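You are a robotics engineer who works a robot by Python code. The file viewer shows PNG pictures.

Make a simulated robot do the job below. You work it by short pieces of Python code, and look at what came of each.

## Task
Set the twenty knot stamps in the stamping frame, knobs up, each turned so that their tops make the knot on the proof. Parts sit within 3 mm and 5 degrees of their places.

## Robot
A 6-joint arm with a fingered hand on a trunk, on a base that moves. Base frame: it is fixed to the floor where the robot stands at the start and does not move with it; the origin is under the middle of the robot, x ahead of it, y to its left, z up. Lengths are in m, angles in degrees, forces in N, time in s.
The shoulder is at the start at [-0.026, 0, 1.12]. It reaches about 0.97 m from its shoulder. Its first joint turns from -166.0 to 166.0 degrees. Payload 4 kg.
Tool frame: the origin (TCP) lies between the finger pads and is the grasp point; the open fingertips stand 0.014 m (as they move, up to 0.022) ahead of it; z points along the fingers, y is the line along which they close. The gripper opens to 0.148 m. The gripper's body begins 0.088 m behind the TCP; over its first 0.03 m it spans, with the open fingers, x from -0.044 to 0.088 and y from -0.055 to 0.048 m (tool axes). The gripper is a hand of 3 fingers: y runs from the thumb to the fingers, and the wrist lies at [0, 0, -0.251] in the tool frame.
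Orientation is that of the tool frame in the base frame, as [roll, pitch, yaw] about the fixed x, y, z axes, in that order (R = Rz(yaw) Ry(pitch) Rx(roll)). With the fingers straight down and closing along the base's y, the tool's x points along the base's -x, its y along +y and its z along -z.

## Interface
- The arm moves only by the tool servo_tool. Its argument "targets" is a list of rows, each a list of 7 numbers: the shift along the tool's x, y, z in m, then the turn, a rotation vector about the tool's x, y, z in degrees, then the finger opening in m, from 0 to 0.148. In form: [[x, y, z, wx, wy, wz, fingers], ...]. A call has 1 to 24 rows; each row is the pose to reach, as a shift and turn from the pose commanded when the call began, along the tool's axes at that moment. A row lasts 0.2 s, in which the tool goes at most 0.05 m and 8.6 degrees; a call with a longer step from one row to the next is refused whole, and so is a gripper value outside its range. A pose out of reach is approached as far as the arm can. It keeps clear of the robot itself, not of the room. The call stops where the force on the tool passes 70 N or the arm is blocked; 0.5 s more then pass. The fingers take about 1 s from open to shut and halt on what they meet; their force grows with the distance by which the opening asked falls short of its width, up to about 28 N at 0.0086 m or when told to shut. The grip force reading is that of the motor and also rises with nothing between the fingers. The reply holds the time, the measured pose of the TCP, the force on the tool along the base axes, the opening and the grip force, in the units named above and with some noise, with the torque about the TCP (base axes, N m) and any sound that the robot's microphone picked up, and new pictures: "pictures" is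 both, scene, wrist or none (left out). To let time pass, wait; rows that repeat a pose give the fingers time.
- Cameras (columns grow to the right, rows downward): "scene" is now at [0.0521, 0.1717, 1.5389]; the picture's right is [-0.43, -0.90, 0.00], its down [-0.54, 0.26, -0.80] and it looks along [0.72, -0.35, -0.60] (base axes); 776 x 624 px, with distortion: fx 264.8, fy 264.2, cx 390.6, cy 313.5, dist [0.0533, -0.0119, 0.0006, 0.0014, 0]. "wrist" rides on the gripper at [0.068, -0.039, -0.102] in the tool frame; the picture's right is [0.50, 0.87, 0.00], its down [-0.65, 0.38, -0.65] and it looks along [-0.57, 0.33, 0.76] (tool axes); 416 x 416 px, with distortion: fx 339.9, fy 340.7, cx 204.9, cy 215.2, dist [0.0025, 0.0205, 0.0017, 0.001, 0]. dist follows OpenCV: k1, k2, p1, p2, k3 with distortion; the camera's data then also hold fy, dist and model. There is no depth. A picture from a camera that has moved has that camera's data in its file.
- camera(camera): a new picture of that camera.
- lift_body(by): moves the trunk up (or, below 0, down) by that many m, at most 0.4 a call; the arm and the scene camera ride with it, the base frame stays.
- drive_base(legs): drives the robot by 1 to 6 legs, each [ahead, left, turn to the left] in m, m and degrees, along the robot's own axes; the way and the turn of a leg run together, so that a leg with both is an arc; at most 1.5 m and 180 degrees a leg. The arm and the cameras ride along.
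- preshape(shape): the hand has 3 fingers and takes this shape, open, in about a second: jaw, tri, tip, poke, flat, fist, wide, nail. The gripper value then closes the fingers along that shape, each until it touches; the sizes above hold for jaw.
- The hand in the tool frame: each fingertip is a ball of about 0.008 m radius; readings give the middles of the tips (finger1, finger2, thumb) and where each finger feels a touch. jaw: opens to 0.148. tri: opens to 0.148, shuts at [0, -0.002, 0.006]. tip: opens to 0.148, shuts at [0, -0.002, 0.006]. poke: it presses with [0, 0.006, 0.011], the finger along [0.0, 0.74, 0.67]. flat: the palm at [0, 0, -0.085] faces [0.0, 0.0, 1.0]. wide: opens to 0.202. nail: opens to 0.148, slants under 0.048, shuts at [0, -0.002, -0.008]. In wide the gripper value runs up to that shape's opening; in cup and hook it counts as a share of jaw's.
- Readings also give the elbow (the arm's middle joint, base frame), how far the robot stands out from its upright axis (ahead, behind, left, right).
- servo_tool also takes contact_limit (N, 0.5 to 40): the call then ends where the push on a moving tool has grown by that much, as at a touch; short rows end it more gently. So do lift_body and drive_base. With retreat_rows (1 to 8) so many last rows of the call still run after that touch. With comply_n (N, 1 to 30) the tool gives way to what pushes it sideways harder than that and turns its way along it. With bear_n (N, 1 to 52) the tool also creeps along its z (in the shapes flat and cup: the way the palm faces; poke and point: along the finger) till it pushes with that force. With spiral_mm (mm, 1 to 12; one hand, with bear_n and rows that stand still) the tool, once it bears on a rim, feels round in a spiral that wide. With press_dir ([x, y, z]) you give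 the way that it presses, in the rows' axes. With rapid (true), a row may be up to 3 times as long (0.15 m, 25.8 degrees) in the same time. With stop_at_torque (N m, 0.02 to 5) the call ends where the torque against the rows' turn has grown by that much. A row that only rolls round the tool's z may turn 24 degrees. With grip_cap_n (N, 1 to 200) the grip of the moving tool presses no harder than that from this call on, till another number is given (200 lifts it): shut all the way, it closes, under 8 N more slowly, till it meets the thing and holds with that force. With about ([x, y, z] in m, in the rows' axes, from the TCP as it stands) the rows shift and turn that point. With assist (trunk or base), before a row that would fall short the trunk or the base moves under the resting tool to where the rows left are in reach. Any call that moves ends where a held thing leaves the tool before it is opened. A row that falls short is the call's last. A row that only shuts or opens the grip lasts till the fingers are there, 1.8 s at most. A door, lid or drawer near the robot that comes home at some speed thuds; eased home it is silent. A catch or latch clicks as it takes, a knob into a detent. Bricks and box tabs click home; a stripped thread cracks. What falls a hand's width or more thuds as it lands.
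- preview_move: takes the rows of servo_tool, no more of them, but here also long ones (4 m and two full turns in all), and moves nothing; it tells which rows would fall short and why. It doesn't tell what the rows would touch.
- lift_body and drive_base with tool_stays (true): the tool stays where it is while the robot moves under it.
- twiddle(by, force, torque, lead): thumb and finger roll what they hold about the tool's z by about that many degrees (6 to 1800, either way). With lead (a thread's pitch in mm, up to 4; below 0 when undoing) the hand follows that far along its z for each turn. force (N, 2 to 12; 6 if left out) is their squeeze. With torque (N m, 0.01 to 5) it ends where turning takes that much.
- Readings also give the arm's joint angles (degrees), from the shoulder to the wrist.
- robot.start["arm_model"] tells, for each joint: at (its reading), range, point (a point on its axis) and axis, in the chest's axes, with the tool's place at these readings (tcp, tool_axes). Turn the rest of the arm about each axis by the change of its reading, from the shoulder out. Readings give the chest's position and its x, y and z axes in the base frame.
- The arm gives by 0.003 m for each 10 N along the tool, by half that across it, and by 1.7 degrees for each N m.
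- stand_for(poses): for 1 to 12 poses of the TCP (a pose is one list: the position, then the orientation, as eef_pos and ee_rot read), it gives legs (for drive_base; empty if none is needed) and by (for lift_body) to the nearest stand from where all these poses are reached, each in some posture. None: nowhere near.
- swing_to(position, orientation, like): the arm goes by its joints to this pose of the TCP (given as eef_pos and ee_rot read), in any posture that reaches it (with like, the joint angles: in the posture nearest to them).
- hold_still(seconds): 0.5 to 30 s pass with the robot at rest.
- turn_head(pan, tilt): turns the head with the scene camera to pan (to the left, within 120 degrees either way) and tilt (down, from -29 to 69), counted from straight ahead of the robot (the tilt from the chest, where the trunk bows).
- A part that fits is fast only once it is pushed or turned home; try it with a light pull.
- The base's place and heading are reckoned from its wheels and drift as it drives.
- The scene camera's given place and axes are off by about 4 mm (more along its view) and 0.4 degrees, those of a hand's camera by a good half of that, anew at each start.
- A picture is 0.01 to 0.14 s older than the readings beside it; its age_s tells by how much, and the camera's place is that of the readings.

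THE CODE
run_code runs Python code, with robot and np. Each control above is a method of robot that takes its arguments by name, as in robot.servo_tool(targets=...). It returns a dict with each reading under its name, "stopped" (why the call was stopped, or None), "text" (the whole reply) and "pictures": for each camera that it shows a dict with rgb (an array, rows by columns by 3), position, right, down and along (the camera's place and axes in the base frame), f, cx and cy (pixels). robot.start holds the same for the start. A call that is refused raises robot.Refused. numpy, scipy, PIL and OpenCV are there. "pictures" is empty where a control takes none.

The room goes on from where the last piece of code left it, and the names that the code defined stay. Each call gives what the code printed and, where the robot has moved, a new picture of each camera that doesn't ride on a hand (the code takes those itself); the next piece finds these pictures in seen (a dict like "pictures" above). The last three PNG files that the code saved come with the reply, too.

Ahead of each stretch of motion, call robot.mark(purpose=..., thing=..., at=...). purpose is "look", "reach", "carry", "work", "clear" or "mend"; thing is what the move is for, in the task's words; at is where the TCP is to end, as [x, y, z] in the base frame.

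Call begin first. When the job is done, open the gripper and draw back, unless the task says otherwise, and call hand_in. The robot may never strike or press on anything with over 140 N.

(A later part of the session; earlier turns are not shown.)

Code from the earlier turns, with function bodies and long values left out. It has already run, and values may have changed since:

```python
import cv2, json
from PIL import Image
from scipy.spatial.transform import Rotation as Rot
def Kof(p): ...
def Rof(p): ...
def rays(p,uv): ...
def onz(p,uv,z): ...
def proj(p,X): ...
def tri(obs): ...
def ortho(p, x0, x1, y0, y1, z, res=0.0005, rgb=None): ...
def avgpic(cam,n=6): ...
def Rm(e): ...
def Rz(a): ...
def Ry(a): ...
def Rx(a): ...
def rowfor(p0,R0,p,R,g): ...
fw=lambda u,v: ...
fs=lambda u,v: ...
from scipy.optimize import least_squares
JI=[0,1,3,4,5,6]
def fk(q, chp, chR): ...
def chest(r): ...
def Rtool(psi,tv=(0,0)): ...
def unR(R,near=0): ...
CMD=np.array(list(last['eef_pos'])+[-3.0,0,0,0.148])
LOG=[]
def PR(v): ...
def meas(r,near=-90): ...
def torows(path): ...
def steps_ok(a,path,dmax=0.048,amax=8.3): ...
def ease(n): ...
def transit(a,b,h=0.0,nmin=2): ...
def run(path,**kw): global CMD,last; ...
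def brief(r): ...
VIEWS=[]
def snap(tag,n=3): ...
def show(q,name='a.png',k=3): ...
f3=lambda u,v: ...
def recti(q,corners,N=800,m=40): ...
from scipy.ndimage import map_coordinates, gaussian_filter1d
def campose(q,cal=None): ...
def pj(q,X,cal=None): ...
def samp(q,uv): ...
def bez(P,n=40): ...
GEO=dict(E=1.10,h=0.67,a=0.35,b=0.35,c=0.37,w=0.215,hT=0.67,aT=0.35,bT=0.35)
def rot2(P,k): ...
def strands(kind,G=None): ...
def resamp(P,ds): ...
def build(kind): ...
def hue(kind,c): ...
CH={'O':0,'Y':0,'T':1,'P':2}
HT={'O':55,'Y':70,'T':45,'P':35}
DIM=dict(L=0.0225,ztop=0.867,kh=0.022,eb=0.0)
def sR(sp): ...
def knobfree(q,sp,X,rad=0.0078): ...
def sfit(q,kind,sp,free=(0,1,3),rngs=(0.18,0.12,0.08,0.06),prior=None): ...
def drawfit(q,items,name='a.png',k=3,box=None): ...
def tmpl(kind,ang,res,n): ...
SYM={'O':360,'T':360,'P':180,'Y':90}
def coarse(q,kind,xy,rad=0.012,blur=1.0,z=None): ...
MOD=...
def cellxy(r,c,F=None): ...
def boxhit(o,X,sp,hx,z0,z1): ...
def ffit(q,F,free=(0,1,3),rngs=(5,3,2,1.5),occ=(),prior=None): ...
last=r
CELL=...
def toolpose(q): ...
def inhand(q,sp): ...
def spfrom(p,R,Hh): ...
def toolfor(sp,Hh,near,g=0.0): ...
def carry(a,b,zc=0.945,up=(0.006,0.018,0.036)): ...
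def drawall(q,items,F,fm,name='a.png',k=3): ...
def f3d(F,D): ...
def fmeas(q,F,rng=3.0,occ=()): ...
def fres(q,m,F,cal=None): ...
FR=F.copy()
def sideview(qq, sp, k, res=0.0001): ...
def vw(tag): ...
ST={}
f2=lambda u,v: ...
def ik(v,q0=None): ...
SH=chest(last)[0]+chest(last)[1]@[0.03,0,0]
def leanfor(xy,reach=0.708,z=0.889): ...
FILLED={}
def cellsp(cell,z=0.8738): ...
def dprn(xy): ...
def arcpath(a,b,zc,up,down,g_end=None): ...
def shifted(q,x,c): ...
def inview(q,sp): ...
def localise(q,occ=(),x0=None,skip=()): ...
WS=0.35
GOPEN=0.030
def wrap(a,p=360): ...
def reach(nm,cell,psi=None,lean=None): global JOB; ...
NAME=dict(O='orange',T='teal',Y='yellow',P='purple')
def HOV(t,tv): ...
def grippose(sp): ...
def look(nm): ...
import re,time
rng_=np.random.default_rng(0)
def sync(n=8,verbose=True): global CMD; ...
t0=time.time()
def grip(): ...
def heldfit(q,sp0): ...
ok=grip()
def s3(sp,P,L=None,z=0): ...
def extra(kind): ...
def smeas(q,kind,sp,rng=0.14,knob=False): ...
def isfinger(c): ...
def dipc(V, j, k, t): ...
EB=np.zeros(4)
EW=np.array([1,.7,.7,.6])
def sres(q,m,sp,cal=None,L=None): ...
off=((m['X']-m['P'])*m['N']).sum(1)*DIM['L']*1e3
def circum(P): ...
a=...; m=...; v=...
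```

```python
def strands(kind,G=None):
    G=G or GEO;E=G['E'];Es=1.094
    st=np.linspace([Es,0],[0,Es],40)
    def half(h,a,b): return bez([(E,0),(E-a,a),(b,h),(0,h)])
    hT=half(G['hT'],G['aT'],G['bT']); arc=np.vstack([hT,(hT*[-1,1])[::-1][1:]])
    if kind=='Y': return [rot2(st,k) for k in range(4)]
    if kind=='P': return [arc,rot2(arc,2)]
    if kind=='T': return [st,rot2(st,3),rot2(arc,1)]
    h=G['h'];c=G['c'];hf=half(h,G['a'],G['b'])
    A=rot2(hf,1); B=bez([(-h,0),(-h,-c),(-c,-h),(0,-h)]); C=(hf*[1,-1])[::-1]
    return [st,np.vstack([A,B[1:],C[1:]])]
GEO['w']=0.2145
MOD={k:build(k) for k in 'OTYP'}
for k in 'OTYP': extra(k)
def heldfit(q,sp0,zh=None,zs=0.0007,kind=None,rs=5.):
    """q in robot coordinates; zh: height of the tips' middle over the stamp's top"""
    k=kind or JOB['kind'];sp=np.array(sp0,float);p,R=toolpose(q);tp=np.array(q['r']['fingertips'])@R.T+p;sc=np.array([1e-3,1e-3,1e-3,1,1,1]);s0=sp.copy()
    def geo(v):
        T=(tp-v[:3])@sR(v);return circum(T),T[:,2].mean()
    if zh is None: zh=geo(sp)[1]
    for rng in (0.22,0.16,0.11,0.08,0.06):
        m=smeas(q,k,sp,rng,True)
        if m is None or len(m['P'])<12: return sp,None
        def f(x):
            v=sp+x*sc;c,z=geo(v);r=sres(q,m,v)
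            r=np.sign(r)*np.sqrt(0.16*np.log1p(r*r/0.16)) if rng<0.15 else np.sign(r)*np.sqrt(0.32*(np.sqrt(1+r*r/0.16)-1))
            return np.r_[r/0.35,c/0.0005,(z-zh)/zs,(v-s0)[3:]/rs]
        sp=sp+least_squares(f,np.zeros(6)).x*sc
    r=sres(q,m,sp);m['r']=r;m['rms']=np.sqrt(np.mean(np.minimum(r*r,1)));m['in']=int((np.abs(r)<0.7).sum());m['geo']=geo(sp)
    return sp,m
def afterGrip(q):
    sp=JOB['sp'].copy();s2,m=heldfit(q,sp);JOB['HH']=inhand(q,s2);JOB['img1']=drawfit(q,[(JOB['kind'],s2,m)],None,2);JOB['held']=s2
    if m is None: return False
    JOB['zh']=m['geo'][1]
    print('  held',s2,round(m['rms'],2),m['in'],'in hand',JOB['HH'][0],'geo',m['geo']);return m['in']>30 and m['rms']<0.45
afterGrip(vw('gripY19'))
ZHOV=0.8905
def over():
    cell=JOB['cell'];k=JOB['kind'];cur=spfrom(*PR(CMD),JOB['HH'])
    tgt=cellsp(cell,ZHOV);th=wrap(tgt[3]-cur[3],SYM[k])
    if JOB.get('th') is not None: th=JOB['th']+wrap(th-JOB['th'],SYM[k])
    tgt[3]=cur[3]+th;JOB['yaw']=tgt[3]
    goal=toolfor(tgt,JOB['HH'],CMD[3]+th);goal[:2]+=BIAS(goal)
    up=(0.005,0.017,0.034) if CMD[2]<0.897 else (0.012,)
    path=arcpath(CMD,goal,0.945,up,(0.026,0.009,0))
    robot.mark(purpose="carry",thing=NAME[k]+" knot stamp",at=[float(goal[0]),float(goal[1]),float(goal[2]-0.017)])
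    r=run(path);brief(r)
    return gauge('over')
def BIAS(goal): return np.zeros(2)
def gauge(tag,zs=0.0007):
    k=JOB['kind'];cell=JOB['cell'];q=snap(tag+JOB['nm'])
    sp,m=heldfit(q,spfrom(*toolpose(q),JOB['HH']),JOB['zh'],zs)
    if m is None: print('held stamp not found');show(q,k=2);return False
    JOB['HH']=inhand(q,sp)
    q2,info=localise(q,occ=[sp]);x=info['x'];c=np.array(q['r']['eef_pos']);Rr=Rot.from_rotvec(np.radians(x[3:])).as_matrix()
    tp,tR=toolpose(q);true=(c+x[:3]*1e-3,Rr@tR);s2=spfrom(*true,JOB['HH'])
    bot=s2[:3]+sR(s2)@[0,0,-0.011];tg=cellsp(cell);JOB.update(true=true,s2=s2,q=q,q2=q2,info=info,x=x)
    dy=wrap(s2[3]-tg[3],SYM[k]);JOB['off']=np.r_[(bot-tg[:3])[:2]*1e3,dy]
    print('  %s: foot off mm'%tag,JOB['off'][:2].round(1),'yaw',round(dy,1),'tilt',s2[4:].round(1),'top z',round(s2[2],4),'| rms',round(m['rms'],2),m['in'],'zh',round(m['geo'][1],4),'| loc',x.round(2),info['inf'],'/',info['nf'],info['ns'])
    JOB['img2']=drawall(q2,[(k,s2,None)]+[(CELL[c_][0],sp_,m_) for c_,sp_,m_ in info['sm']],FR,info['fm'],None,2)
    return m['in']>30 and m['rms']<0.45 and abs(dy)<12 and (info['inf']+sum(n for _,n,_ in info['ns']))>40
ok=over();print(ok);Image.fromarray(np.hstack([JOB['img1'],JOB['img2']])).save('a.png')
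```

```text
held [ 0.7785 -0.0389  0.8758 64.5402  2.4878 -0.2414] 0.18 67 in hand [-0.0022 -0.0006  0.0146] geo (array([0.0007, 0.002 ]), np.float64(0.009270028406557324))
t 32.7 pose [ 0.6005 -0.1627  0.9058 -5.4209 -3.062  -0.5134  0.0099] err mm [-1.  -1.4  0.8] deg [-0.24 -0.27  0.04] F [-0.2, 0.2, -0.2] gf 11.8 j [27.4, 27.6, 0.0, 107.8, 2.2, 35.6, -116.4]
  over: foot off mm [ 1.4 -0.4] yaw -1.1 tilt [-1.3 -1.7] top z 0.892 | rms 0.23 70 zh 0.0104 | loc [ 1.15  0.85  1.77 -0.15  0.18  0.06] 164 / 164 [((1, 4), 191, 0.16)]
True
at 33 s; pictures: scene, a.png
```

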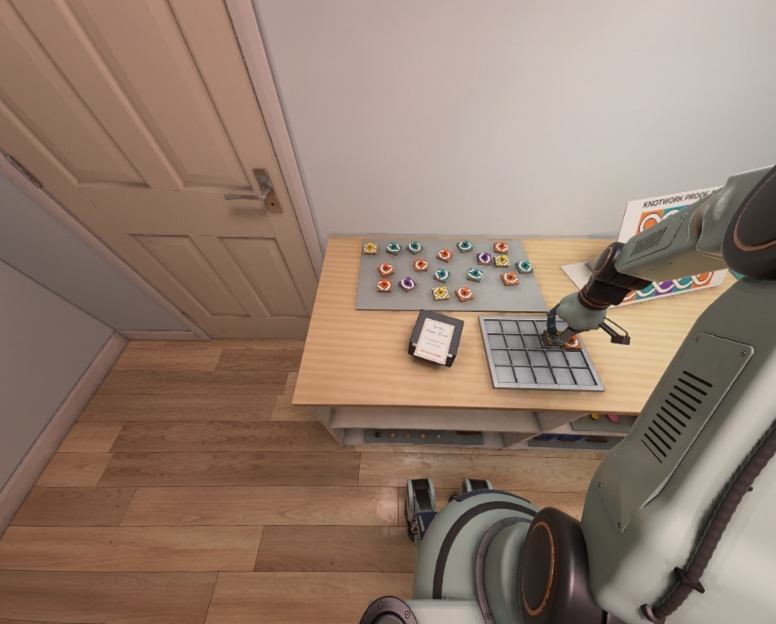

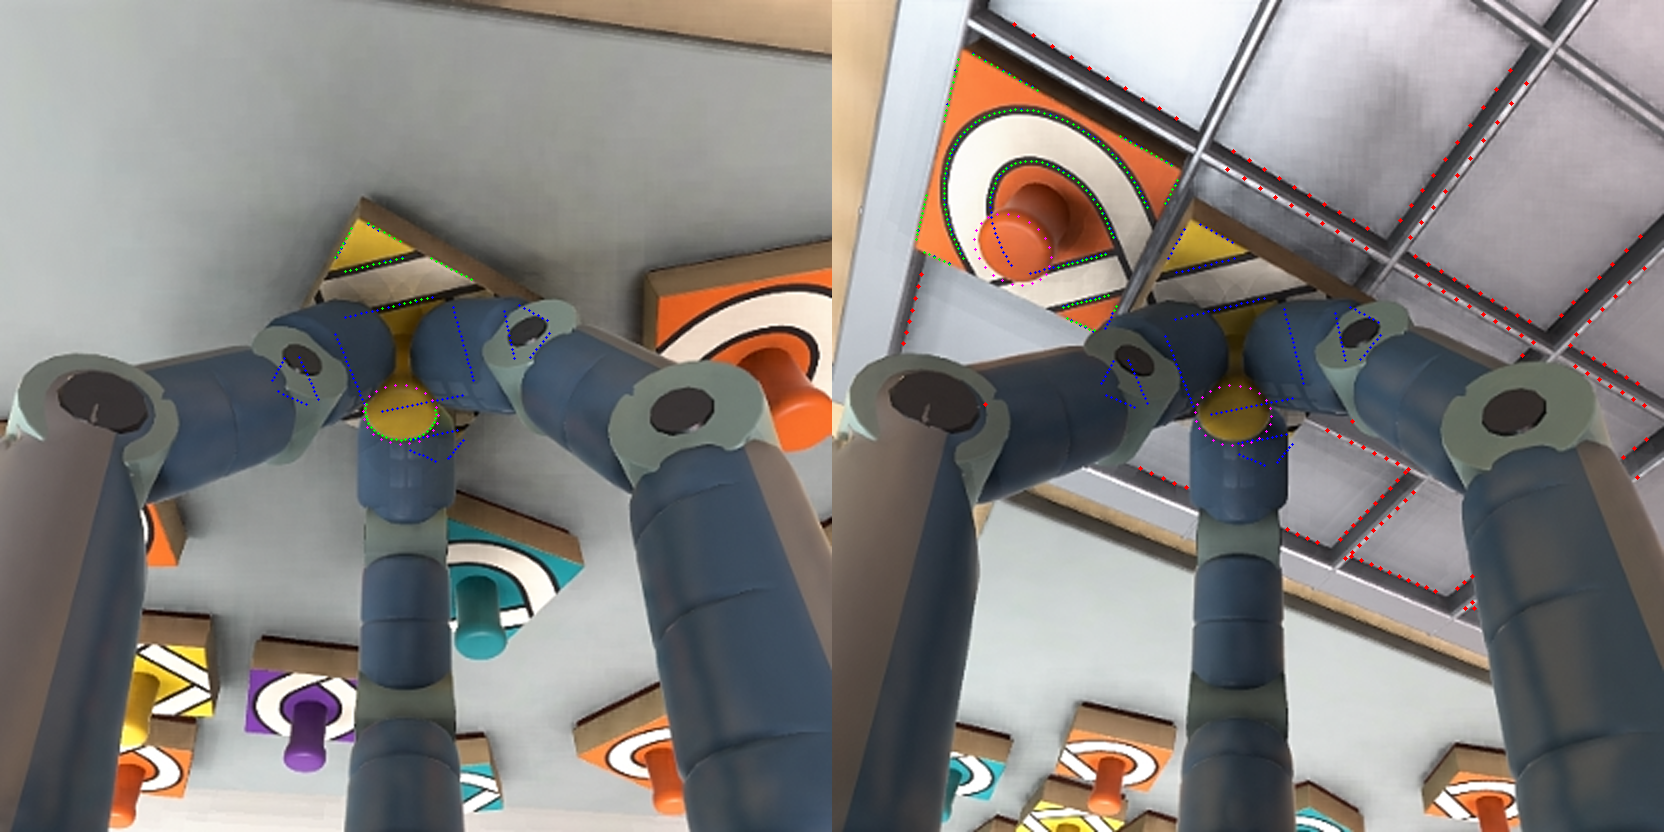

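```python
def heldfit(q,sp0,zh=None,zs=0.0007,kind=None,rs=5.,ws=(0.0008,0.003)):
    """q in robot coordinates; zh: height of the tips' middle over the stamp's top"""
    k=kind or JOB['kind'];sp=np.array(sp0,float);p,R=toolpose(q);tp=np.array(q['r']['fingertips'])@R.T+p;sc=np.array([1e-3,1e-3,1e-3,1,1,1]);s0=sp.copy()
    u=(p-campose(q)[0])@sR(sp);u=u[:2]/np.linalg.norm(u[:2]);U=np.array([u,[-u[1],u[0]]])
    tm=p+R@[0,0,0.0055]
    def geo(v):
        T=(tp-v[:3])@sR(v);return U@circum(T),((tm-v[:3])@sR(v))[2]
    if zh is None: zh=geo(sp)[1]
    for rng in (0.22,0.16,0.11,0.08,0.06):
        m=smeas(q,k,sp,rng,True)
        if m is None or len(m['P'])<12: return sp,None
        def f(x):
            v=sp+x*sc;c,z=geo(v);r=sres(q,m,v)
            r=np.sign(r)*np.sqrt(0.16*np.log1p(r*r/0.16)) if rng<0.15 else np.sign(r)*np.sqrt(0.32*(np.sqrt(1+r*r/0.16)-1))
            return np.r_[r/0.3,c/ws,(z-zh)/zs,(v-s0)[3:]/rs]
        o=least_squares(f,np.zeros(6));sp=sp+o.x*sc
    r=sres(q,m,sp);m['r']=r;m['rms']=np.sqrt(np.mean(np.minimum(r*r,1)));m['in']=int((np.abs(r)<0.7).sum());m['geo']=geo(sp);m['sd']=np.sqrt(np.diag(np.linalg.inv(o.jac.T@o.jac)))
    return sp,m
v=vw('gripY19')
for zs in (0.0003,0.0007,0.003):
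    a,m=heldfit(v,JOB['sp'],zs=zs);print(a,round(m['rms'],2),m['in'],m['geo'],m['sd'].round(2))
I1=drawfit(v,[('Y',a,m)],None,6,(140,90,285,240))
v=vw('overY19');JOB['zh']=0.0104
for zs in (0.0003,0.0007,0.003):
    a,m=heldfit(v,spfrom(*toolpose(v),JOB['HH']),JOB['zh'],zs=zs);print(a,round(m['rms'],2),m['in'],m['geo'],m['sd'].round(2))
I2=drawfit(v,[('Y',a,m)],None,6,(140,90,285,240))
Image.fromarray(np.hstack([I1,I2])).save('a.png')
```

```text
[ 0.7787 -0.0391  0.8753 63.8933  1.6849  0.0945] 0.2 67 (array([-0.0016,  0.0019]), np.float64(0.00953945013559267)) [0.17 0.24 0.18 0.57 0.92 1.02]
[ 0.7786 -0.0391  0.8757 64.1061  1.8849 -0.3532] 0.18 67 (array([-0.0014,  0.0018]), np.float64(0.00915473316567486)) [0.17 0.22 0.2  0.54 0.88 1.02]
[ 0.7785 -0.0391  0.8758 64.184   1.9681 -0.5384] 0.18 67 (array([-0.0013,  0.0018]), np.float64(0.009032116938557152)) [0.17 0.22 0.21 0.54 0.87 1.03]
[ 0.6039 -0.1639  0.8899 84.5177 -1.728  -1.1881] 0.2 70 (array([-0.0026,  0.0013]), np.float64(0.010515181421138315)) [0.16 0.16 0.17 0.44 0.66 0.91]
[ 0.6039 -0.1639  0.8898 84.5087 -1.7493 -1.1374] 0.2 70 (array([-0.0026,  0.0013]), np.float64(0.010556494301140308)) [0.16 0.16 0.19 0.44 0.67 0.92]
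[ 0.6039 -0.1639  0.8898 84.5005 -1.7602 -1.1318] 0.2 70 (array([-0.0026,  0.0013]), np.float64(0.010565289212104482)) [0.17 0.16 0.2  0.44 0.67 0.92]
at 33 s; pictures: a.png
```

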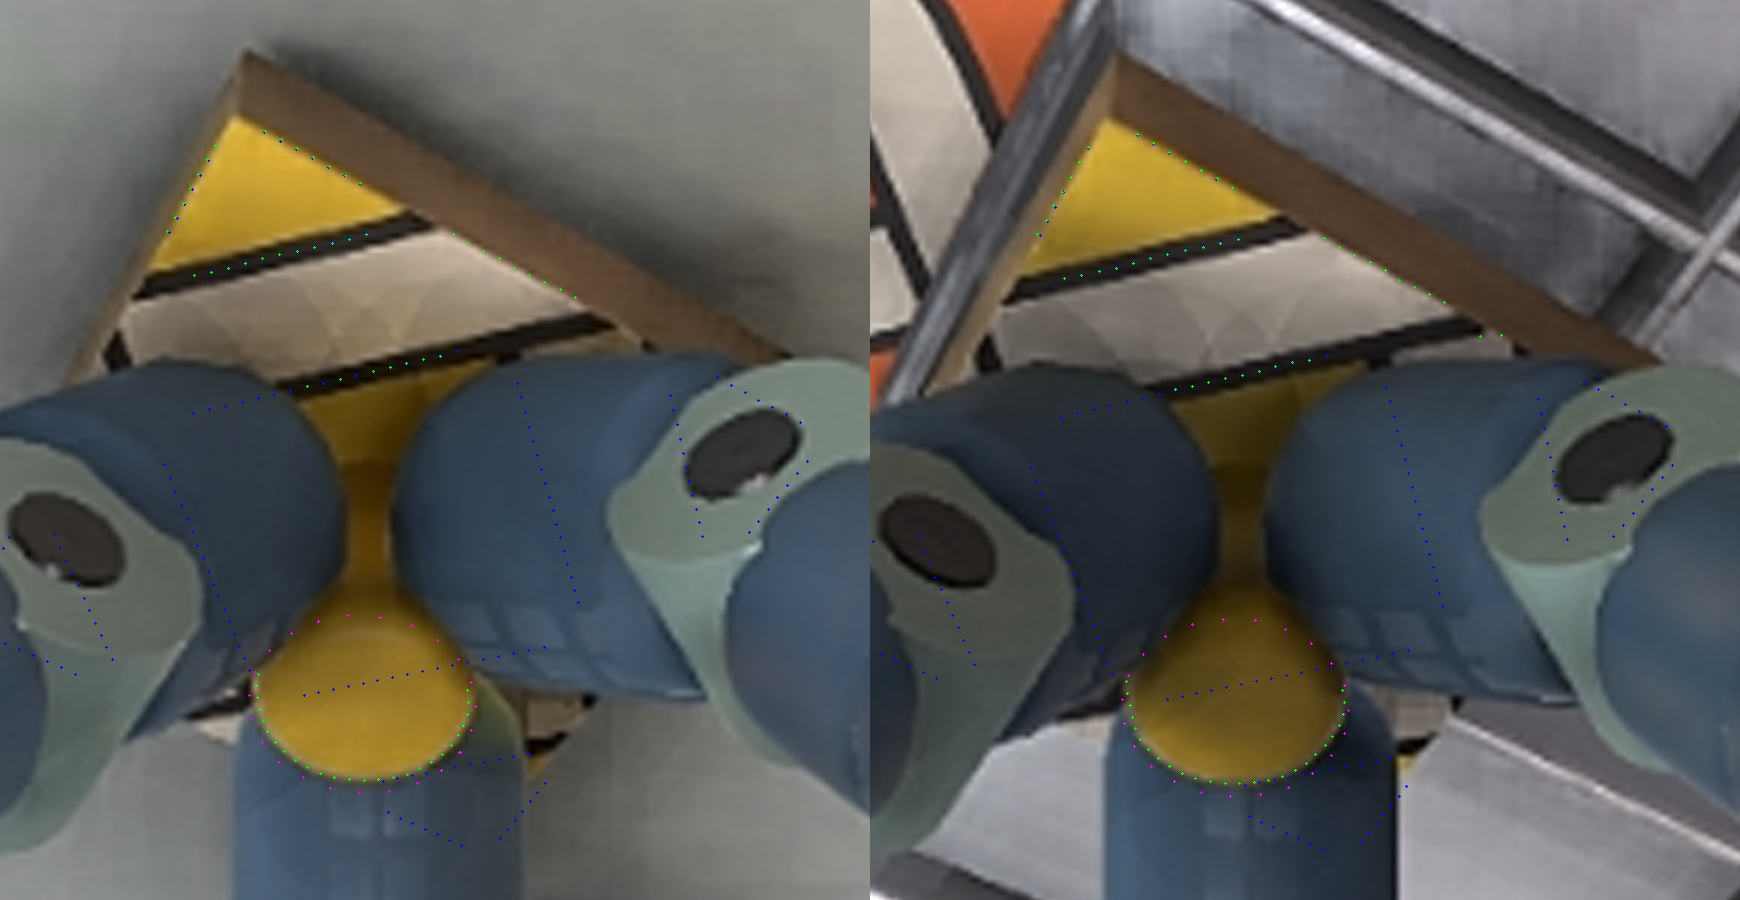

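```python
def heldfit(q,sp0,zh=None,zs=0.0007,kind=None,rs=4.,ws=(0.0008,0.003),sig=0.7):
    """q in robot coordinates; zh: height of the tips' middle over the stamp's top"""
    k=kind or JOB['kind'];sp=np.array(sp0,float);p,R=toolpose(q);tp=np.array(q['r']['fingertips'])@R.T+p;sc=np.array([1e-3,1e-3,1e-3,1,1,1]);s0=sp.copy()
    u=(p-campose(q)[0])@sR(sp);u=u[:2]/np.linalg.norm(u[:2]);U=np.array([u,[-u[1],u[0]]])
    tm=p+R@[0,0,0.0055]
    def geo(v):
        T=(tp-v[:3])@sR(v);return U@circum(T),((tm-v[:3])@sR(v))[2]
    if zh is None: zh=geo(sp)[1]-0.0005
    for rng in (0.22,0.16,0.11,0.08,0.06):
        m=smeas(q,k,sp,rng,True)
        if m is None or len(m['P'])<12: return sp,None
        for it in range(3):
            r0=sres(q,m,sp);wt=1/np.sqrt(1+(r0/(0.5 if rng<0.15 else 1.5))**2)
            def f(x):
                v=sp+x*sc;c,z=geo(v);return np.r_[sres(q,m,v)*wt/sig,c/ws,(z-zh)/zs,(v-s0)[3:]/rs]
            o=least_squares(f,np.zeros(6),diff_step=None,method='lm');sp=sp+o.x*sc
    r=sres(q,m,sp);m['r']=r;m['rms']=np.sqrt(np.mean(np.minimum(r*r,1)));m['in']=int((np.abs(r)<0.7).sum());m['geo']=geo(sp);m['sd']=np.sqrt(np.diag(np.linalg.inv(o.jac.T@o.jac)))
    return sp,m
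a,m=heldfit(vw('gripY19'),JOB['sp']);print(a,round(m['rms'],2),m['in'],m['geo'],m['sd'].round(2))
JOB['zh']=0.0097
gauge('over')
ZSEAT=0.8738
def insert(frac=0.6):
    """lower the held stamp into its cell, lining it up in the first rows"""
    global CMD
    cell=JOB['cell'];k=JOB['kind'];s2=JOB['s2'];tg=cellsp(cell,ZSEAT);tg[3]=s2[3]+wrap(tg[3]-s2[3],SYM[k])
    want=toolfor(tg,JOB['HH'],CMD[3]);psi,tv=unR(JOB['true'][1],CMD[3]);now=np.r_[JOB['true'][0],psi,tv,0]
    err=meas(JOB['q']['r'],CMD[3])-CMD;err[6]=0
    d=want-now+err*(1-frac);d[6]=0;b=CMD+d;b[6]=0;H=-d[2]
    hs=[h for h in (0.0135,0.0105) if h<H-0.001]+[h for h in (0.008,0.006,0.004,0.0025,0.0012,0,-0.001,-0.002) if h<H]
    path=[]
    for i,h in enumerate(hs):
        v=b.copy();v[2]+=h;path.append(v)
    if H>0.012: v=CMD+d*0.8;v[2]=CMD[2]-(H-hs[0])*0.5;v[6]=0;path.insert(0,v)
    robot.mark(purpose="carry",thing=NAME[k]+" knot stamp",at=[float(x) for x in b[:3]])
    r=robot.servo_tool(targets=torows(path),contact_limit=4.5);globals()['last']=r;LOG.append(r)
    if r['stopped']:
        CMD=meas(r,CMD[3]);CMD[6]=0;CMD[3:6]=b[3:6];sync(verbose=False);print('  touch:',r['stopped'][:18],'of',len(path),'vs aim',((CMD-b)[:3]*1e3).round(1))
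    else: CMD=path[-1].copy()
    brief(r);ok=gauge('in',0.001)
    return ok and JOB['s2'][2]<ZSEAT+0.0022 and np.abs(JOB['off'][:2]).max()<1.6 and np.abs(JOB['s2'][4:]).max()<5
ok=insert();print(ok);Image.fromarray(JOB['img2']).save('a.png')
```

```text
[ 0.7786 -0.0392  0.8757 63.7334  1.3046 -0.3943] 0.18 67 (array([-0.0014,  0.0019]), np.float64(0.009215286238390276)) [0.33 0.42 0.38 1.05 1.63 1.94]
  over: foot off mm [ 1.5 -0.4] yaw -1.1 tilt [-1.1 -2.3] top z 0.8922 | rms 0.24 70 zh 0.01 | loc [ 1.15  0.85  1.77 -0.15  0.18  0.06] 164 / 164 [((1, 4), 190, 0.16)]
  touch: stopped in row 11: of 11 vs aim [0.2 0.5 0.6]
t 35.5 pose [ 0.6006 -0.1613  0.8852 -4.3686 -1.8564  1.9474  0.0108] err mm [-0.3  0.2 -2.5] deg [ 0.33 -0.01  0.01] F [-0.1, 0.1, 1.1] gf 11.2 j [27.3, 30.7, 0.0, 105.7, 1.8, 37.4, -117.2]
  in: foot off mm [-0.6 -0.3] yaw 0.1 tilt [-0.1  0.6] top z 0.8733 | rms 0.2 70 zh 0.0066 | loc [ 0.85  0.21  0.14 -0.15  0.19  0.  ] 143 / 143 [((1, 4), 168, 0.15)]
True
at 35 s; pictures: scene, a.png
```

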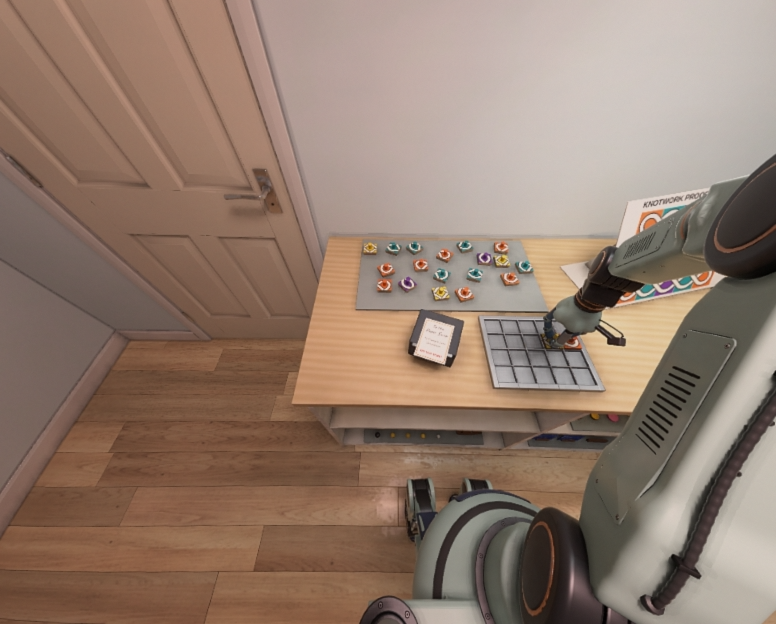

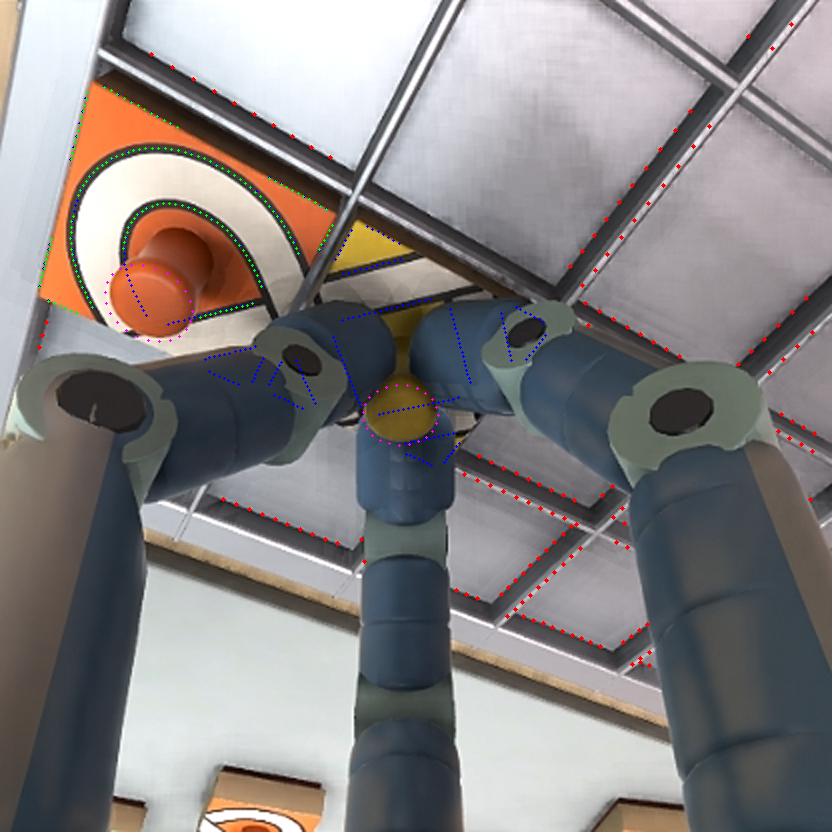

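```python
for tag in ('gripY19','overY19'):
    v=vw(tag);Hh=JOB['HH']
    a,m=heldfit(v,spfrom(*toolpose(v),Hh),0.0077);print(tag,a,round(m['rms'],2),m['in'],m['geo'])
def release():
    global CMD
    k=JOB['kind'];cell=JOB['cell']
    robot.mark(purpose="clear",thing=NAME[k]+" knot stamp",at=[float(CMD[0]),float(CMD[1]),float(CMD[2]+0.035)])
    b=CMD.copy();b[6]=0.028;r=run([b])
    q=snap('rel'+JOB['nm']);tg=cellsp(cell);q2,info=localise(q,occ=[tg],x0=JOB['x'])
    sp,m=sfit(q2,k,tg,free=(0,1,3));sp,m=sfit(q2,k,sp,free=range(6),rngs=(0.1,0.07,0.05))
    JOB['img3']=drawall(q2,[(k,sp,m)],FR,info['fm'],None,2)
    if m is None: print('  released stamp not found');return False
    d=sp-tg;print('  set',cell,'off mm',(d[:3]*1e3).round(1),'deg',d[3:].round(1),'rms',round(m['rms'],2),m['in'],'loc',info['x'].round(2),'err',((meas(r,CMD[3])-CMD)[:3]*1e3).round(1))
    ok=m['in']>45 and m['rms']<0.35 and abs(d[2])<0.002 and np.abs(d[:2]).max()<0.0018 and np.abs(d[4:]).max()<2.5 and abs(d[3])<3
    if ok:
        s4,m4=sfit(q2,k,tg,free=(0,1,3),rngs=(0.1,0.07,0.05));dd=(s4-tg);loc=np.clip(Rz(FR[3]).T[:2,:2]@dd[:2],-0.0008,0.0008)
        f=tg.copy();f[:2]+=Rz(FR[3])[:2,:2]@loc;f[3]+=np.clip(dd[3],-1.5,1.5);FILLED[cell]=f;ST[JOB['nm']]['done']=cell
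    return ok
ok=release();print(ok);Image.fromarray(JOB['img3']).save('a.png')
```

```text
gripY19 [ 0.7784 -0.039   0.8765 64.4804  2.0947 -1.9753] 0.22 67 (array([-0.0011,  0.0016]), np.float64(0.00843219982481564))
overY19 [ 0.6037 -0.1638  0.8916 85.5429  0.7082 -5.9737] 0.38 64 (array([-0.0016,  0.0013]), np.float64(0.008958252137684412))
  set (1, 3) off mm [-0.8 -0.5  0.5] deg [-0.2 -0.   0.5] rms 0.12 86 loc [ 0.87  0.35  0.14 -0.16  0.19  0.02] err [-0.4  0.3 -2.2]
True
at 37 s; pictures: scene, a.png
```

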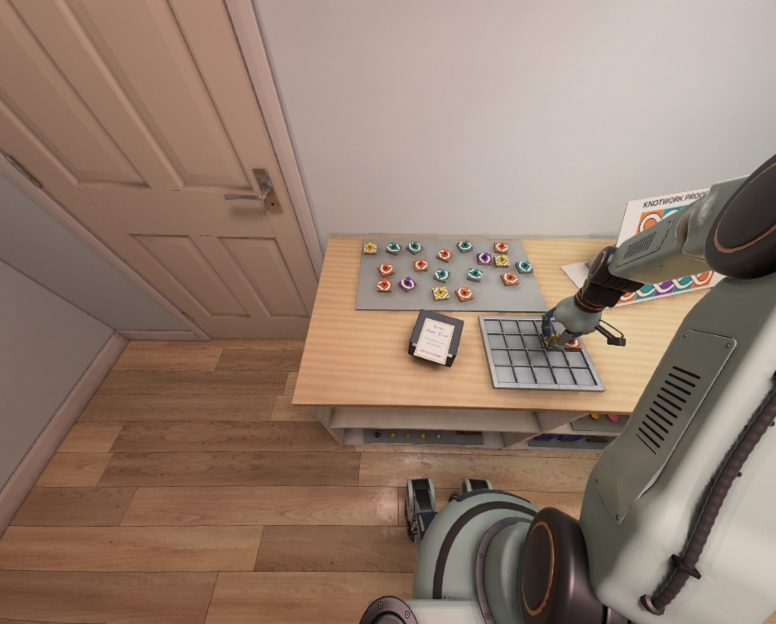

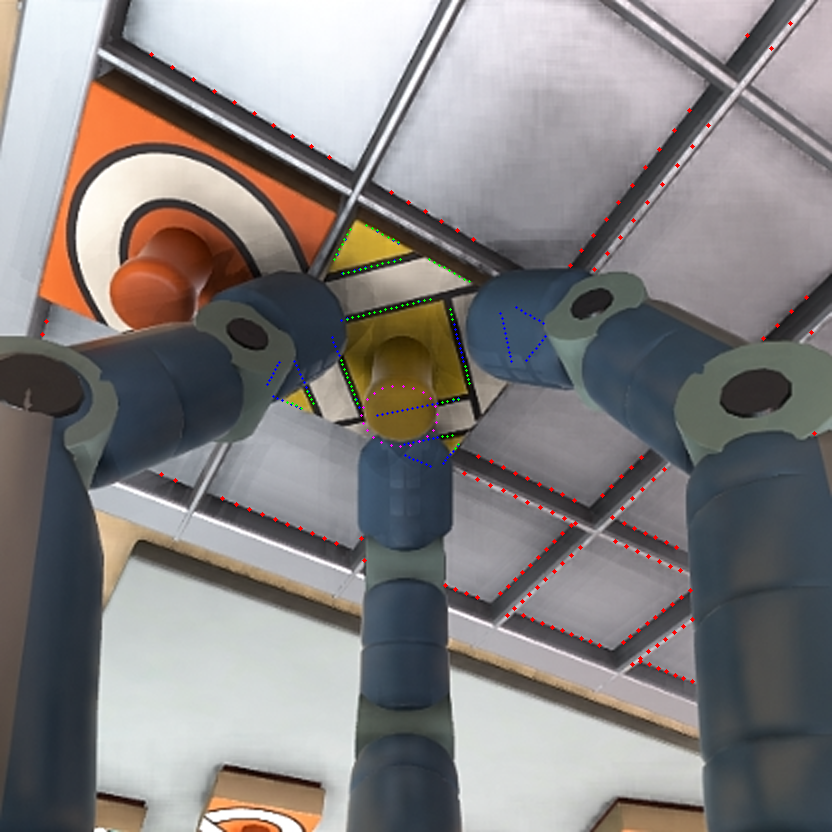

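```python
outs=[]
for tag in ('gripY19','overY19','inY19'):
    v=vw(tag);I=cv2.resize(v['rgb'][95:240,150:250],None,fx=6,fy=6,interpolation=cv2.INTER_CUBIC)
    for y in range(0,870,60): cv2.line(I,(0,y),(600,y),(255,0,0),1)
    outs.append(I);print(tag,v['r']['eef_pos'],v['position'],v['r']['fingertips'],v['r'].get('touch'),v['age_s'],v['r']['t'])
Image.fromarray(np.hstack(outs)).save('a.png')
```

```text
gripY19 [0.7768, -0.0373, 0.8904] [ 0.6985 -0.0421  0.9924] [[0.0098, 0.0045, 0.0055], [-0.0094, 0.0062, 0.005], [-0.0005, -0.0116, 0.0053]] [[0.0041, 0.0018, 0.005], [-0.0058, 0.0033, 0.005], [-0.0007, -0.0057, 0.0055]] 0.026 29.8
overY19 [0.6005, -0.1627, 0.9058] [ 0.5289 -0.1901  1.0067] [[0.0098, 0.0045, 0.0055], [-0.0094, 0.0062, 0.005], [-0.0005, -0.0116, 0.0053]] [[0.0038, 0.003, 0.0049], [-0.0062, 0.0041, 0.0047], [-0.0009, -0.0054, 0.0039]] 0.042 32.7
inY19 [0.6006, -0.1613, 0.8852] [ 0.5326 -0.1935  0.993 ] [[0.0098, 0.0045, 0.0055], [-0.0095, 0.0064, 0.0038], [-0.0005, -0.0116, 0.0053]] [[0.004, 0.0014, 0.0052], [-0.0056, 0.0023, 0.0055], [-0.0012, -0.0051, 0.0045]] 0.037 35.5
at 37 s; pictures: a.png
```

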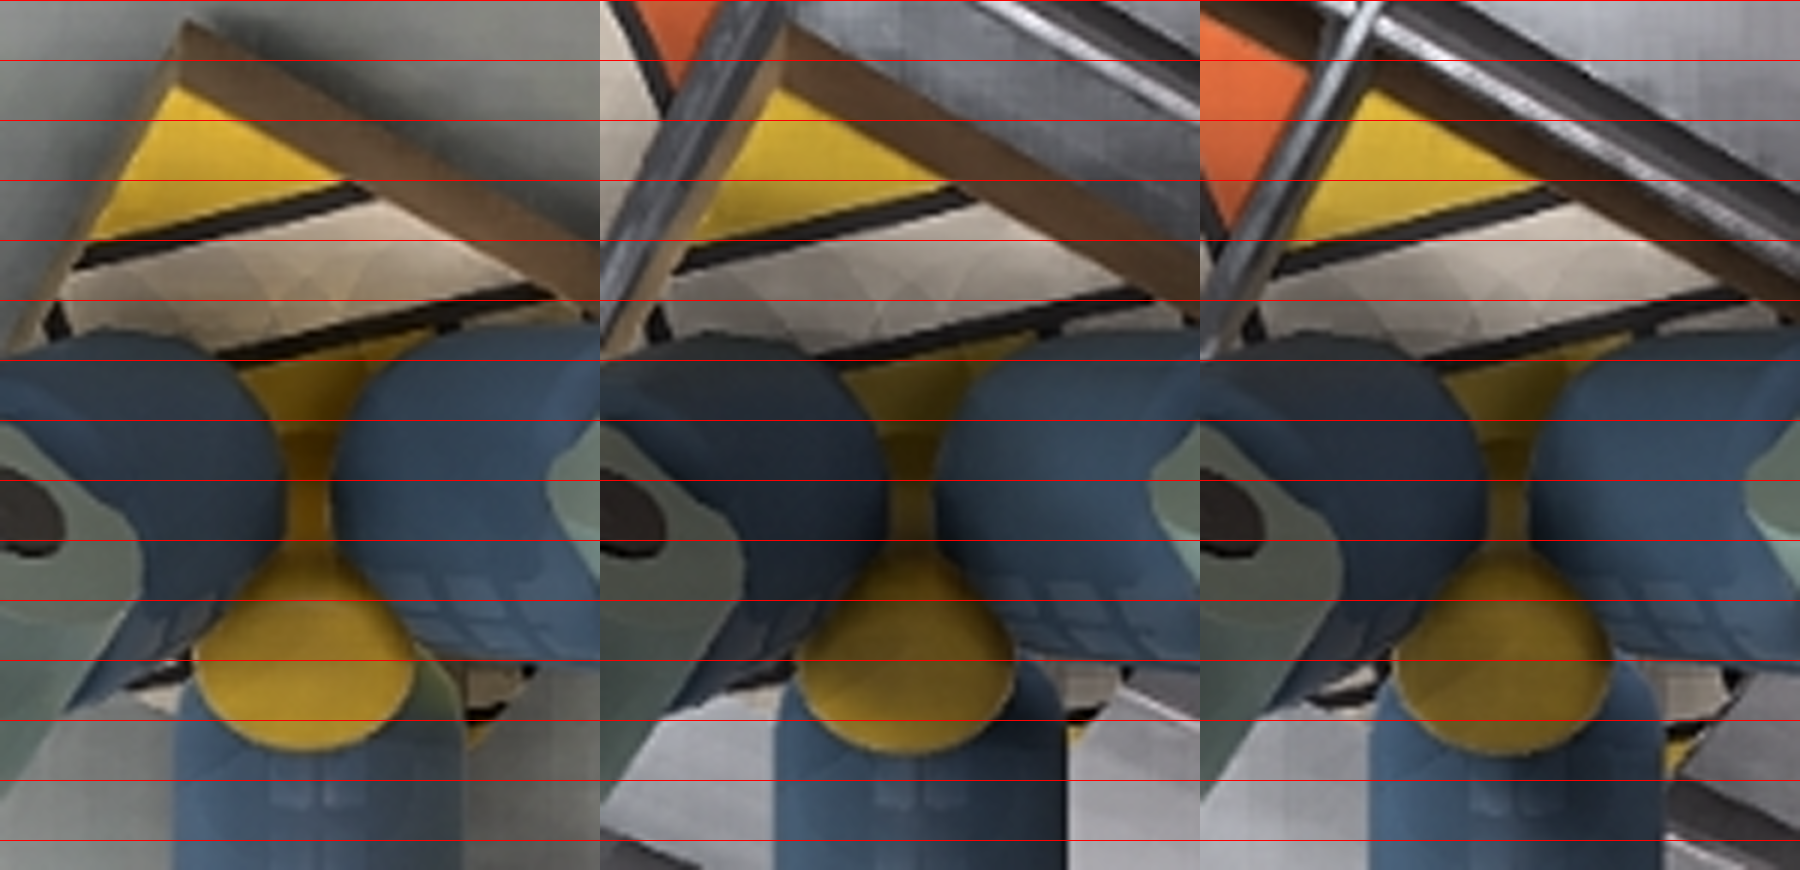

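```python
for v in VIEWS:
    r_=v['r'];R=Rm(r_['ee_rot']);p=np.array(r_['eef_pos']);pf,Rf=fk(r_['joint angles'],*chest(r_))
    print('%-10s'%v['tag'],'cam in tool',(R.T@(v['position']-p)*1e3).round(1),'along',(R.T@v['along']).round(4),'fk-eef',((pf-p)*1e3).round(1),'eef-cmd',((p-v['cmd'][:3])*1e3).round(1),r_['chest position'],r_['t'])
```

```text
start      cam in tool [  69.2  -39.4 -102.1] along [-0.5661  0.3282  0.7562] fk-eef [-0.1  0.6  0.7] eef-cmd [0. 0. 0.] [0.1508, 0.095, 1.1236] 7.7
hoverO20   cam in tool [  68.1  -40.  -101.6] along [-0.5678  0.3259  0.7559] fk-eef [ 0.4 -0.5 -0.5] eef-cmd [0.5 0.9 1.8] [0.1508, 0.095, 1.1237] 10.1
hoverO20b  cam in tool [  68.1  -40.  -101.6] along [-0.5678  0.3259  0.7559] fk-eef [ 0.4 -0.5 -0.5] eef-cmd [0.5 0.9 1.8] [0.1508, 0.095, 1.1237] 10.1
hoverO20c  cam in tool [  67.8  -40.4 -101.7] along [-0.5664  0.3266  0.7567] fk-eef [ 0.6 -0.6  0.1] eef-cmd [-1.5  1.7  0.7] [0.1508, 0.095, 1.1237] 11.2
hoverO20d  cam in tool [  67.6  -40.2 -101.9] along [-0.5659  0.326   0.7573] fk-eef [ 0.8  0.1 -0.7] eef-cmd [-1.5  1.4  0.9] [0.1508, 0.095, 1.1236] 11.7
touchO20   cam in tool [  68.8  -38.7 -101.8] along [-0.5669  0.3259  0.7566] fk-eef [ 0.5  1.4 -1. ] eef-cmd [0. 0. 0.] [0.1507, 0.095, 1.1236] 14.9
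gripO20    cam in tool [  68.8  -38.7 -101.9] along [-0.5669  0.3262  0.7565] fk-eef [ 0.9  1.3 -0.1] eef-cmd [-0.7 -0.1  0.2] [0.1507, 0.095, 1.1237] 15.6
gripO20b   cam in tool [  68.9  -38.8 -101.8] along [-0.5677  0.3263  0.7559] fk-eef [ 1.1  1.3 -0.3] eef-cmd [-1.1 -0.1 -0.2] [0.1508, 0.095, 1.1236] 16.5
overO20    cam in tool [  68.2  -38.9 -101.6] along [-0.5658  0.3262  0.7573] fk-eef [ 0.2  0.2 -1. ] eef-cmd [-0.3  1.3  0.2] [0.1508, 0.095, 1.1237] 19.1
lowO20     cam in tool [  68.9  -39.3 -102.4] along [-0.566   0.3272  0.7568] fk-eef [-0.6  0.6  0. ] eef-cmd [-0.9  0.2 -0.5] [0.1508, 0.095, 1.1236] 20.0
inO20      cam in tool [  68.5  -39.5 -101.2] along [-0.5663  0.3276  0.7563] fk-eef [ 1.1  1.3 -0.7] eef-cmd [0. 0. 0.] [0.1507, 0.095, 1.1236] 21.2
inO20b     cam in tool [  69.1  -38.7 -102.2] along [-0.5648  0.3257  0.7583] fk-eef [ 0.2  0.9 -0.1] eef-cmd [0. 0. 0.] [0.1507, 0.0949, 1.1236] 23.3
relO20     cam in tool [  68.6  -38.6 -101.8] along [-0.5662  0.3282  0.7561] fk-eef [0.8 0.8 0.1] eef-cmd [-0.1  1.5 -0.2] [0.1508, 0.095, 1.1236] 24.7
hoverY19   cam in tool [  67.9  -40.1 -102.7] along [-0.5653  0.3283  0.7566] fk-eef [ 0.6  0.6 -0.4] eef-cmd [ 0.2 -1.7 -0.9] [0.1508, 0.095, 1.1236] 27.0
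gripY19    cam in tool [  68.   -40.2 -101.6] along [-0.5664  0.3282  0.7559] fk-eef [ 0.8  0.1 -0. ] eef-cmd [-0.2 -1.1  0.8] [0.1508, 0.095, 1.1236] 29.8
overY19    cam in tool [ 67.3 -39.3 -99.9] along [-0.5665  0.3277  0.7561] fk-eef [ 2.7  1.3 -0.9] eef-cmd [-1.  -1.4  0.8] [0.1507, 0.095, 1.1236] 32.7
overY19    cam in tool [ 67.3 -39.3 -99.9] along [-0.5665  0.3277  0.7561] fk-eef [ 2.7  1.3 -0.9] eef-cmd [-1.  -1.4  0.8] [0.1507, 0.095, 1.1236] 32.7
inY19      cam in tool [  68.7  -41.  -104.3] along [-0.5661  0.3286  0.756 ] fk-eef [ 0.8 -0.2  1.7] eef-cmd [-0.3  0.2 -2.5] [0.1508, 0.095, 1.1236] 35.5
relY19     cam in tool [  68.7  -41.1 -104.2] along [-0.5664  0.3285  0.7558] fk-eef [ 0.8 -0.4  1.6] eef-cmd [-0.4  0.3 -2.2] [0.1507, 0.095, 1.1237] 36.8
at 37 s; pictures: none, as the robot has not moved
```

```python
Ms=[Rm(v['r']['ee_rot']).T@Rof(v) for v in VIEWS];U_,_,Vt_=np.linalg.svd(np.mean(Ms,0));MR=U_@Vt_
MP=np.mean([Rm(v['r']['ee_rot']).T@(v['position']-np.array(v['r']['eef_pos'])) for v in VIEWS],0);print(MP,MR)
def snap(tag,n=3):
    rs=[robot.camera(camera='wrist') for i in range(n)];ps=[x['pictures']['wrist'] for x in rs]
    q=dict(ps[-1]);q['rgb']=np.mean([x['rgb'].astype(float) for x in ps],axis=0).round().astype(np.uint8)
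    q['given']=(np.array(q['position']),Rof(q));p,R=PR(CMD);q['position']=p+R@MP;q['_R']=R@MR
    q['right'],q['down'],q['along']=q['_R'].T
    d=np.linalg.norm(q['given'][0]-q['position'])
    if d>0.005: print('  NOTE camera differs from command by',round(d,4))
    q['tag']=tag;q['r']=rs[-1];q['cmd']=CMD.copy();VIEWS.append(q);return q
def toolpose(q):
    o,R=campose(q);Rt=R@MR.T;return o-Rt@MP,Rt
def localise(q,occ=(),x0=None,skip=()):
    """correct the camera's pose against the frame and the stamps set in it"""
    q['filled']={k:v.copy() for k,v in FILLED.items()};c=toolpose(q)[0];x=np.zeros(6) if x0 is None else np.array(x0,float)
    for rng,srng in [(7,0.2),(5,0.14),(3,0.1),(2,0.07),(1.5,0.05)]:
        q2=shifted(q,x,c);fm=fmeas(q2,FR,rng,occ);sm=[]
        for cell,sp in FILLED.items():
            if cell not in skip and inview(q2,sp):
                m=smeas(q2,CELL[cell][0],sp,srng)
                if m is not None:
                    ok=np.ones(len(m['P']),bool)
                    for oc in occ: ok&=~boxhit(campose(q2)[0],s3(sp,m['P']),oc,DIM['L']+0.002,-0.013,0.002)
                    m={k:v[ok] for k,v in m.items()}
                    if ok.sum()>=10: sm.append((cell,sp,m))
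        def f(x,raw=False):
            q3=shifted(q,x,c);r=[fres(q3,fm,FR)] if fm is not None else [np.zeros(0)]
            r+=[sres(q3,m,sp)*WS*min(1,(40/len(m['P']))**.5) for _,sp,m in sm]
            if raw: return r
            return np.concatenate(r+[x/[8,8,8,.35,.35,.8]])
        x=least_squares(f,x,loss='soft_l1' if rng>2.5 else 'cauchy',f_scale=0.4).x
    r=f(x,True);q2=shifted(q,x,c)
    info=dict(x=x,nf=len(r[0]),inf=int((np.abs(r[0])<0.7).sum()),ns=[(c_,len(m['P']),round(float(np.median(np.abs(sres(q2,m,sp)))),2)) for c_,sp,m in sm],fm=fm,sm=sm)
    return q2,info
def gauge(tag,zs=0.0007):
    k=JOB['kind'];cell=JOB['cell'];q=snap(tag+JOB['nm'])
    sp,m=heldfit(q,spfrom(*toolpose(q),JOB['HH']),JOB['zh'],zs)
    if m is None: print('held stamp not found');show(q,k=2);return False
    JOB['HH']=inhand(q,sp)
    q2,info=localise(q,occ=[sp]);x=info['x'];true=toolpose(q2);s2=spfrom(*true,JOB['HH'])
    bot=s2[:3]+sR(s2)@[0,0,-0.011];tg=cellsp(cell);JOB.update(true=true,s2=s2,q=q,q2=q2,info=info,x=x)
    dy=wrap(s2[3]-tg[3],SYM[k]);JOB['off']=np.r_[(bot-tg[:3])[:2]*1e3,dy]
    print('  %s: foot off mm'%tag,JOB['off'][:2].round(1),'yaw',round(dy,1),'tilt',s2[4:].round(1),'top z',round(s2[2],4),'| rms',round(m['rms'],2),m['in'],'zh',round(m['geo'][1],4),(m['geo'][0]*1e3).round(1),'| loc',x.round(2),info['inf'],'/',info['nf'],[(c,n,e) for c,n,e in info['ns']])
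    JOB['img2']=drawall(q2,[(k,s2,None)]+[(CELL[c_][0],sp_,m_) for c_,sp_,m_ in info['sm']],FR,info['fm'],None,2)
    return m['in']>30 and m['rms']<0.45 and abs(dy)<12 and (info['inf']+sum(n for _,n,_ in info['ns']))>40
def brief(r):
    m=meas(r,CMD[3]); d=m-CMD
    print('t',r['t'],'at',m[:4].round(4),'w',r['grip_width'],'err',(d[:3]*1000).round(1),'F',r['contact_force'],'gf',r['gripper_force'],'j',np.round(r['joint angles']).astype(int)[JI],r.get('sound',''))
def grip():
    sp=JOB['sp'];g=grippose(sp);a=CMD.copy();path=[]
    for uz,ux in [(0.3,0.7),(0.68,1),(0.92,1),(1,1)]:
        v=a+(g-a)*ux;v[2]=a[2]+(g[2]-a[2])*uz;v[6]=GOPEN;path.append(v)
    c=g.copy();c[6]=0;path+=[c,c]
    robot.mark(purpose="reach",thing=NAME[JOB['kind']]+" knot stamp",at=[float(x) for x in g[:3]])
    r=run(path,grip_cap_n=12);brief(r)
    if r['gripper_force']<8 and not r['stopped']: r=run([c]);brief(r)
    q=snap('grip'+JOB['nm'])
    return afterGrip(q) and r['gripper_force']>5 and 0.004<r['grip_width']<0.014 and not r['stopped']
def choosepsi(nm,cell):
    sp=ST[nm]['sp'];th=wrap(FR[3]+CELL[cell][1]-sp[3],SYM[nm[0]]);c=[]
    for pl in (FR[3]-30+8+90*k for k in (-2,-1,0)):
        ps=pl-th
        if -215<ps<40: c.append((abs(ps-CMD[3])+0.3*abs(pl+30),ps))
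    return min(c)[1]
def sheet(keys=('img0','img1','img2','img3'),name='a.png'):
    I=[JOB[k] for k in keys if k in JOB]
    if I: Image.fromarray(np.hstack([x[60:700,96:736] for x in I])).save(name)
ok=reach('O18',(3,0),choosepsi('O18',(3,0))) and grip() and over();print(ok);sheet()
```

```text
[ 0.0683 -0.0396 -0.1019] [[ 0.5004 -0.6549 -0.5664]
 [ 0.8658  0.3786  0.3271]
 [ 0.0003 -0.6541  0.7564]]
t 39.4 at [ 0.7767  0.0405  0.9173 -6.4998] w 0.0287 err [-3.2  2.  -0.4] F [-0.4, -0.2, 0.8] gf 0.1 j [  2  39  80   0  53 -89] 
O18 seen [  0.7814   0.0357   0.8749 -75.8806] moved mm [ 1.5 -2.7  0.4] -0.7 score 753 676 rms 0.13 143 OK
t 42.0 at [ 0.7777  0.0365  0.8897 -6.3998] w 0.0089 err [-3.7  0.8 -0.4] F [-0.3, -0.1, -0.7] gf 12.0 j [  2  42  80   0  51 -89] 
Traceback (most recent call last):
  File "code42", line 69, in <module>
    ok=reach('O18',(3,0),choosepsi('O18',(3,0))) and grip() and over();print(ok);sheet()
                                                     ~~~~^^
  File "code42", line 59, in grip
    return afterGrip(q) and r['gripper_force']>5 and 0.004<r['grip_width']<0.014 and not r['stopped']
           ~~~~~~~~~^^^
  File "code36", line 33, in afterGrip
    sp=JOB['sp'].copy();s2,m=heldfit(q,sp);JOB['HH']=inhand(q,s2);JOB['img1']=drawfit(q,[(JOB['kind'],s2,m)],None,2);JOB['held']=s2
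                             ~~~~~~~^^^^^^
  File "code38", line 4, in heldfit
    k=kind or JOB['kind'];sp=np.array(sp0,float);p,R=toolpose(q);tp=np.array(q['r']['fingertips'])@R.T+p;sc=np.array([1e-3,1e-3,1e-3,1,1,1]);s0=sp.copy()
                                                                             ~~~~~~^^^^^^^^^^^^^^
KeyError: 'fingertips'
at 42 s; pictures: scene
```

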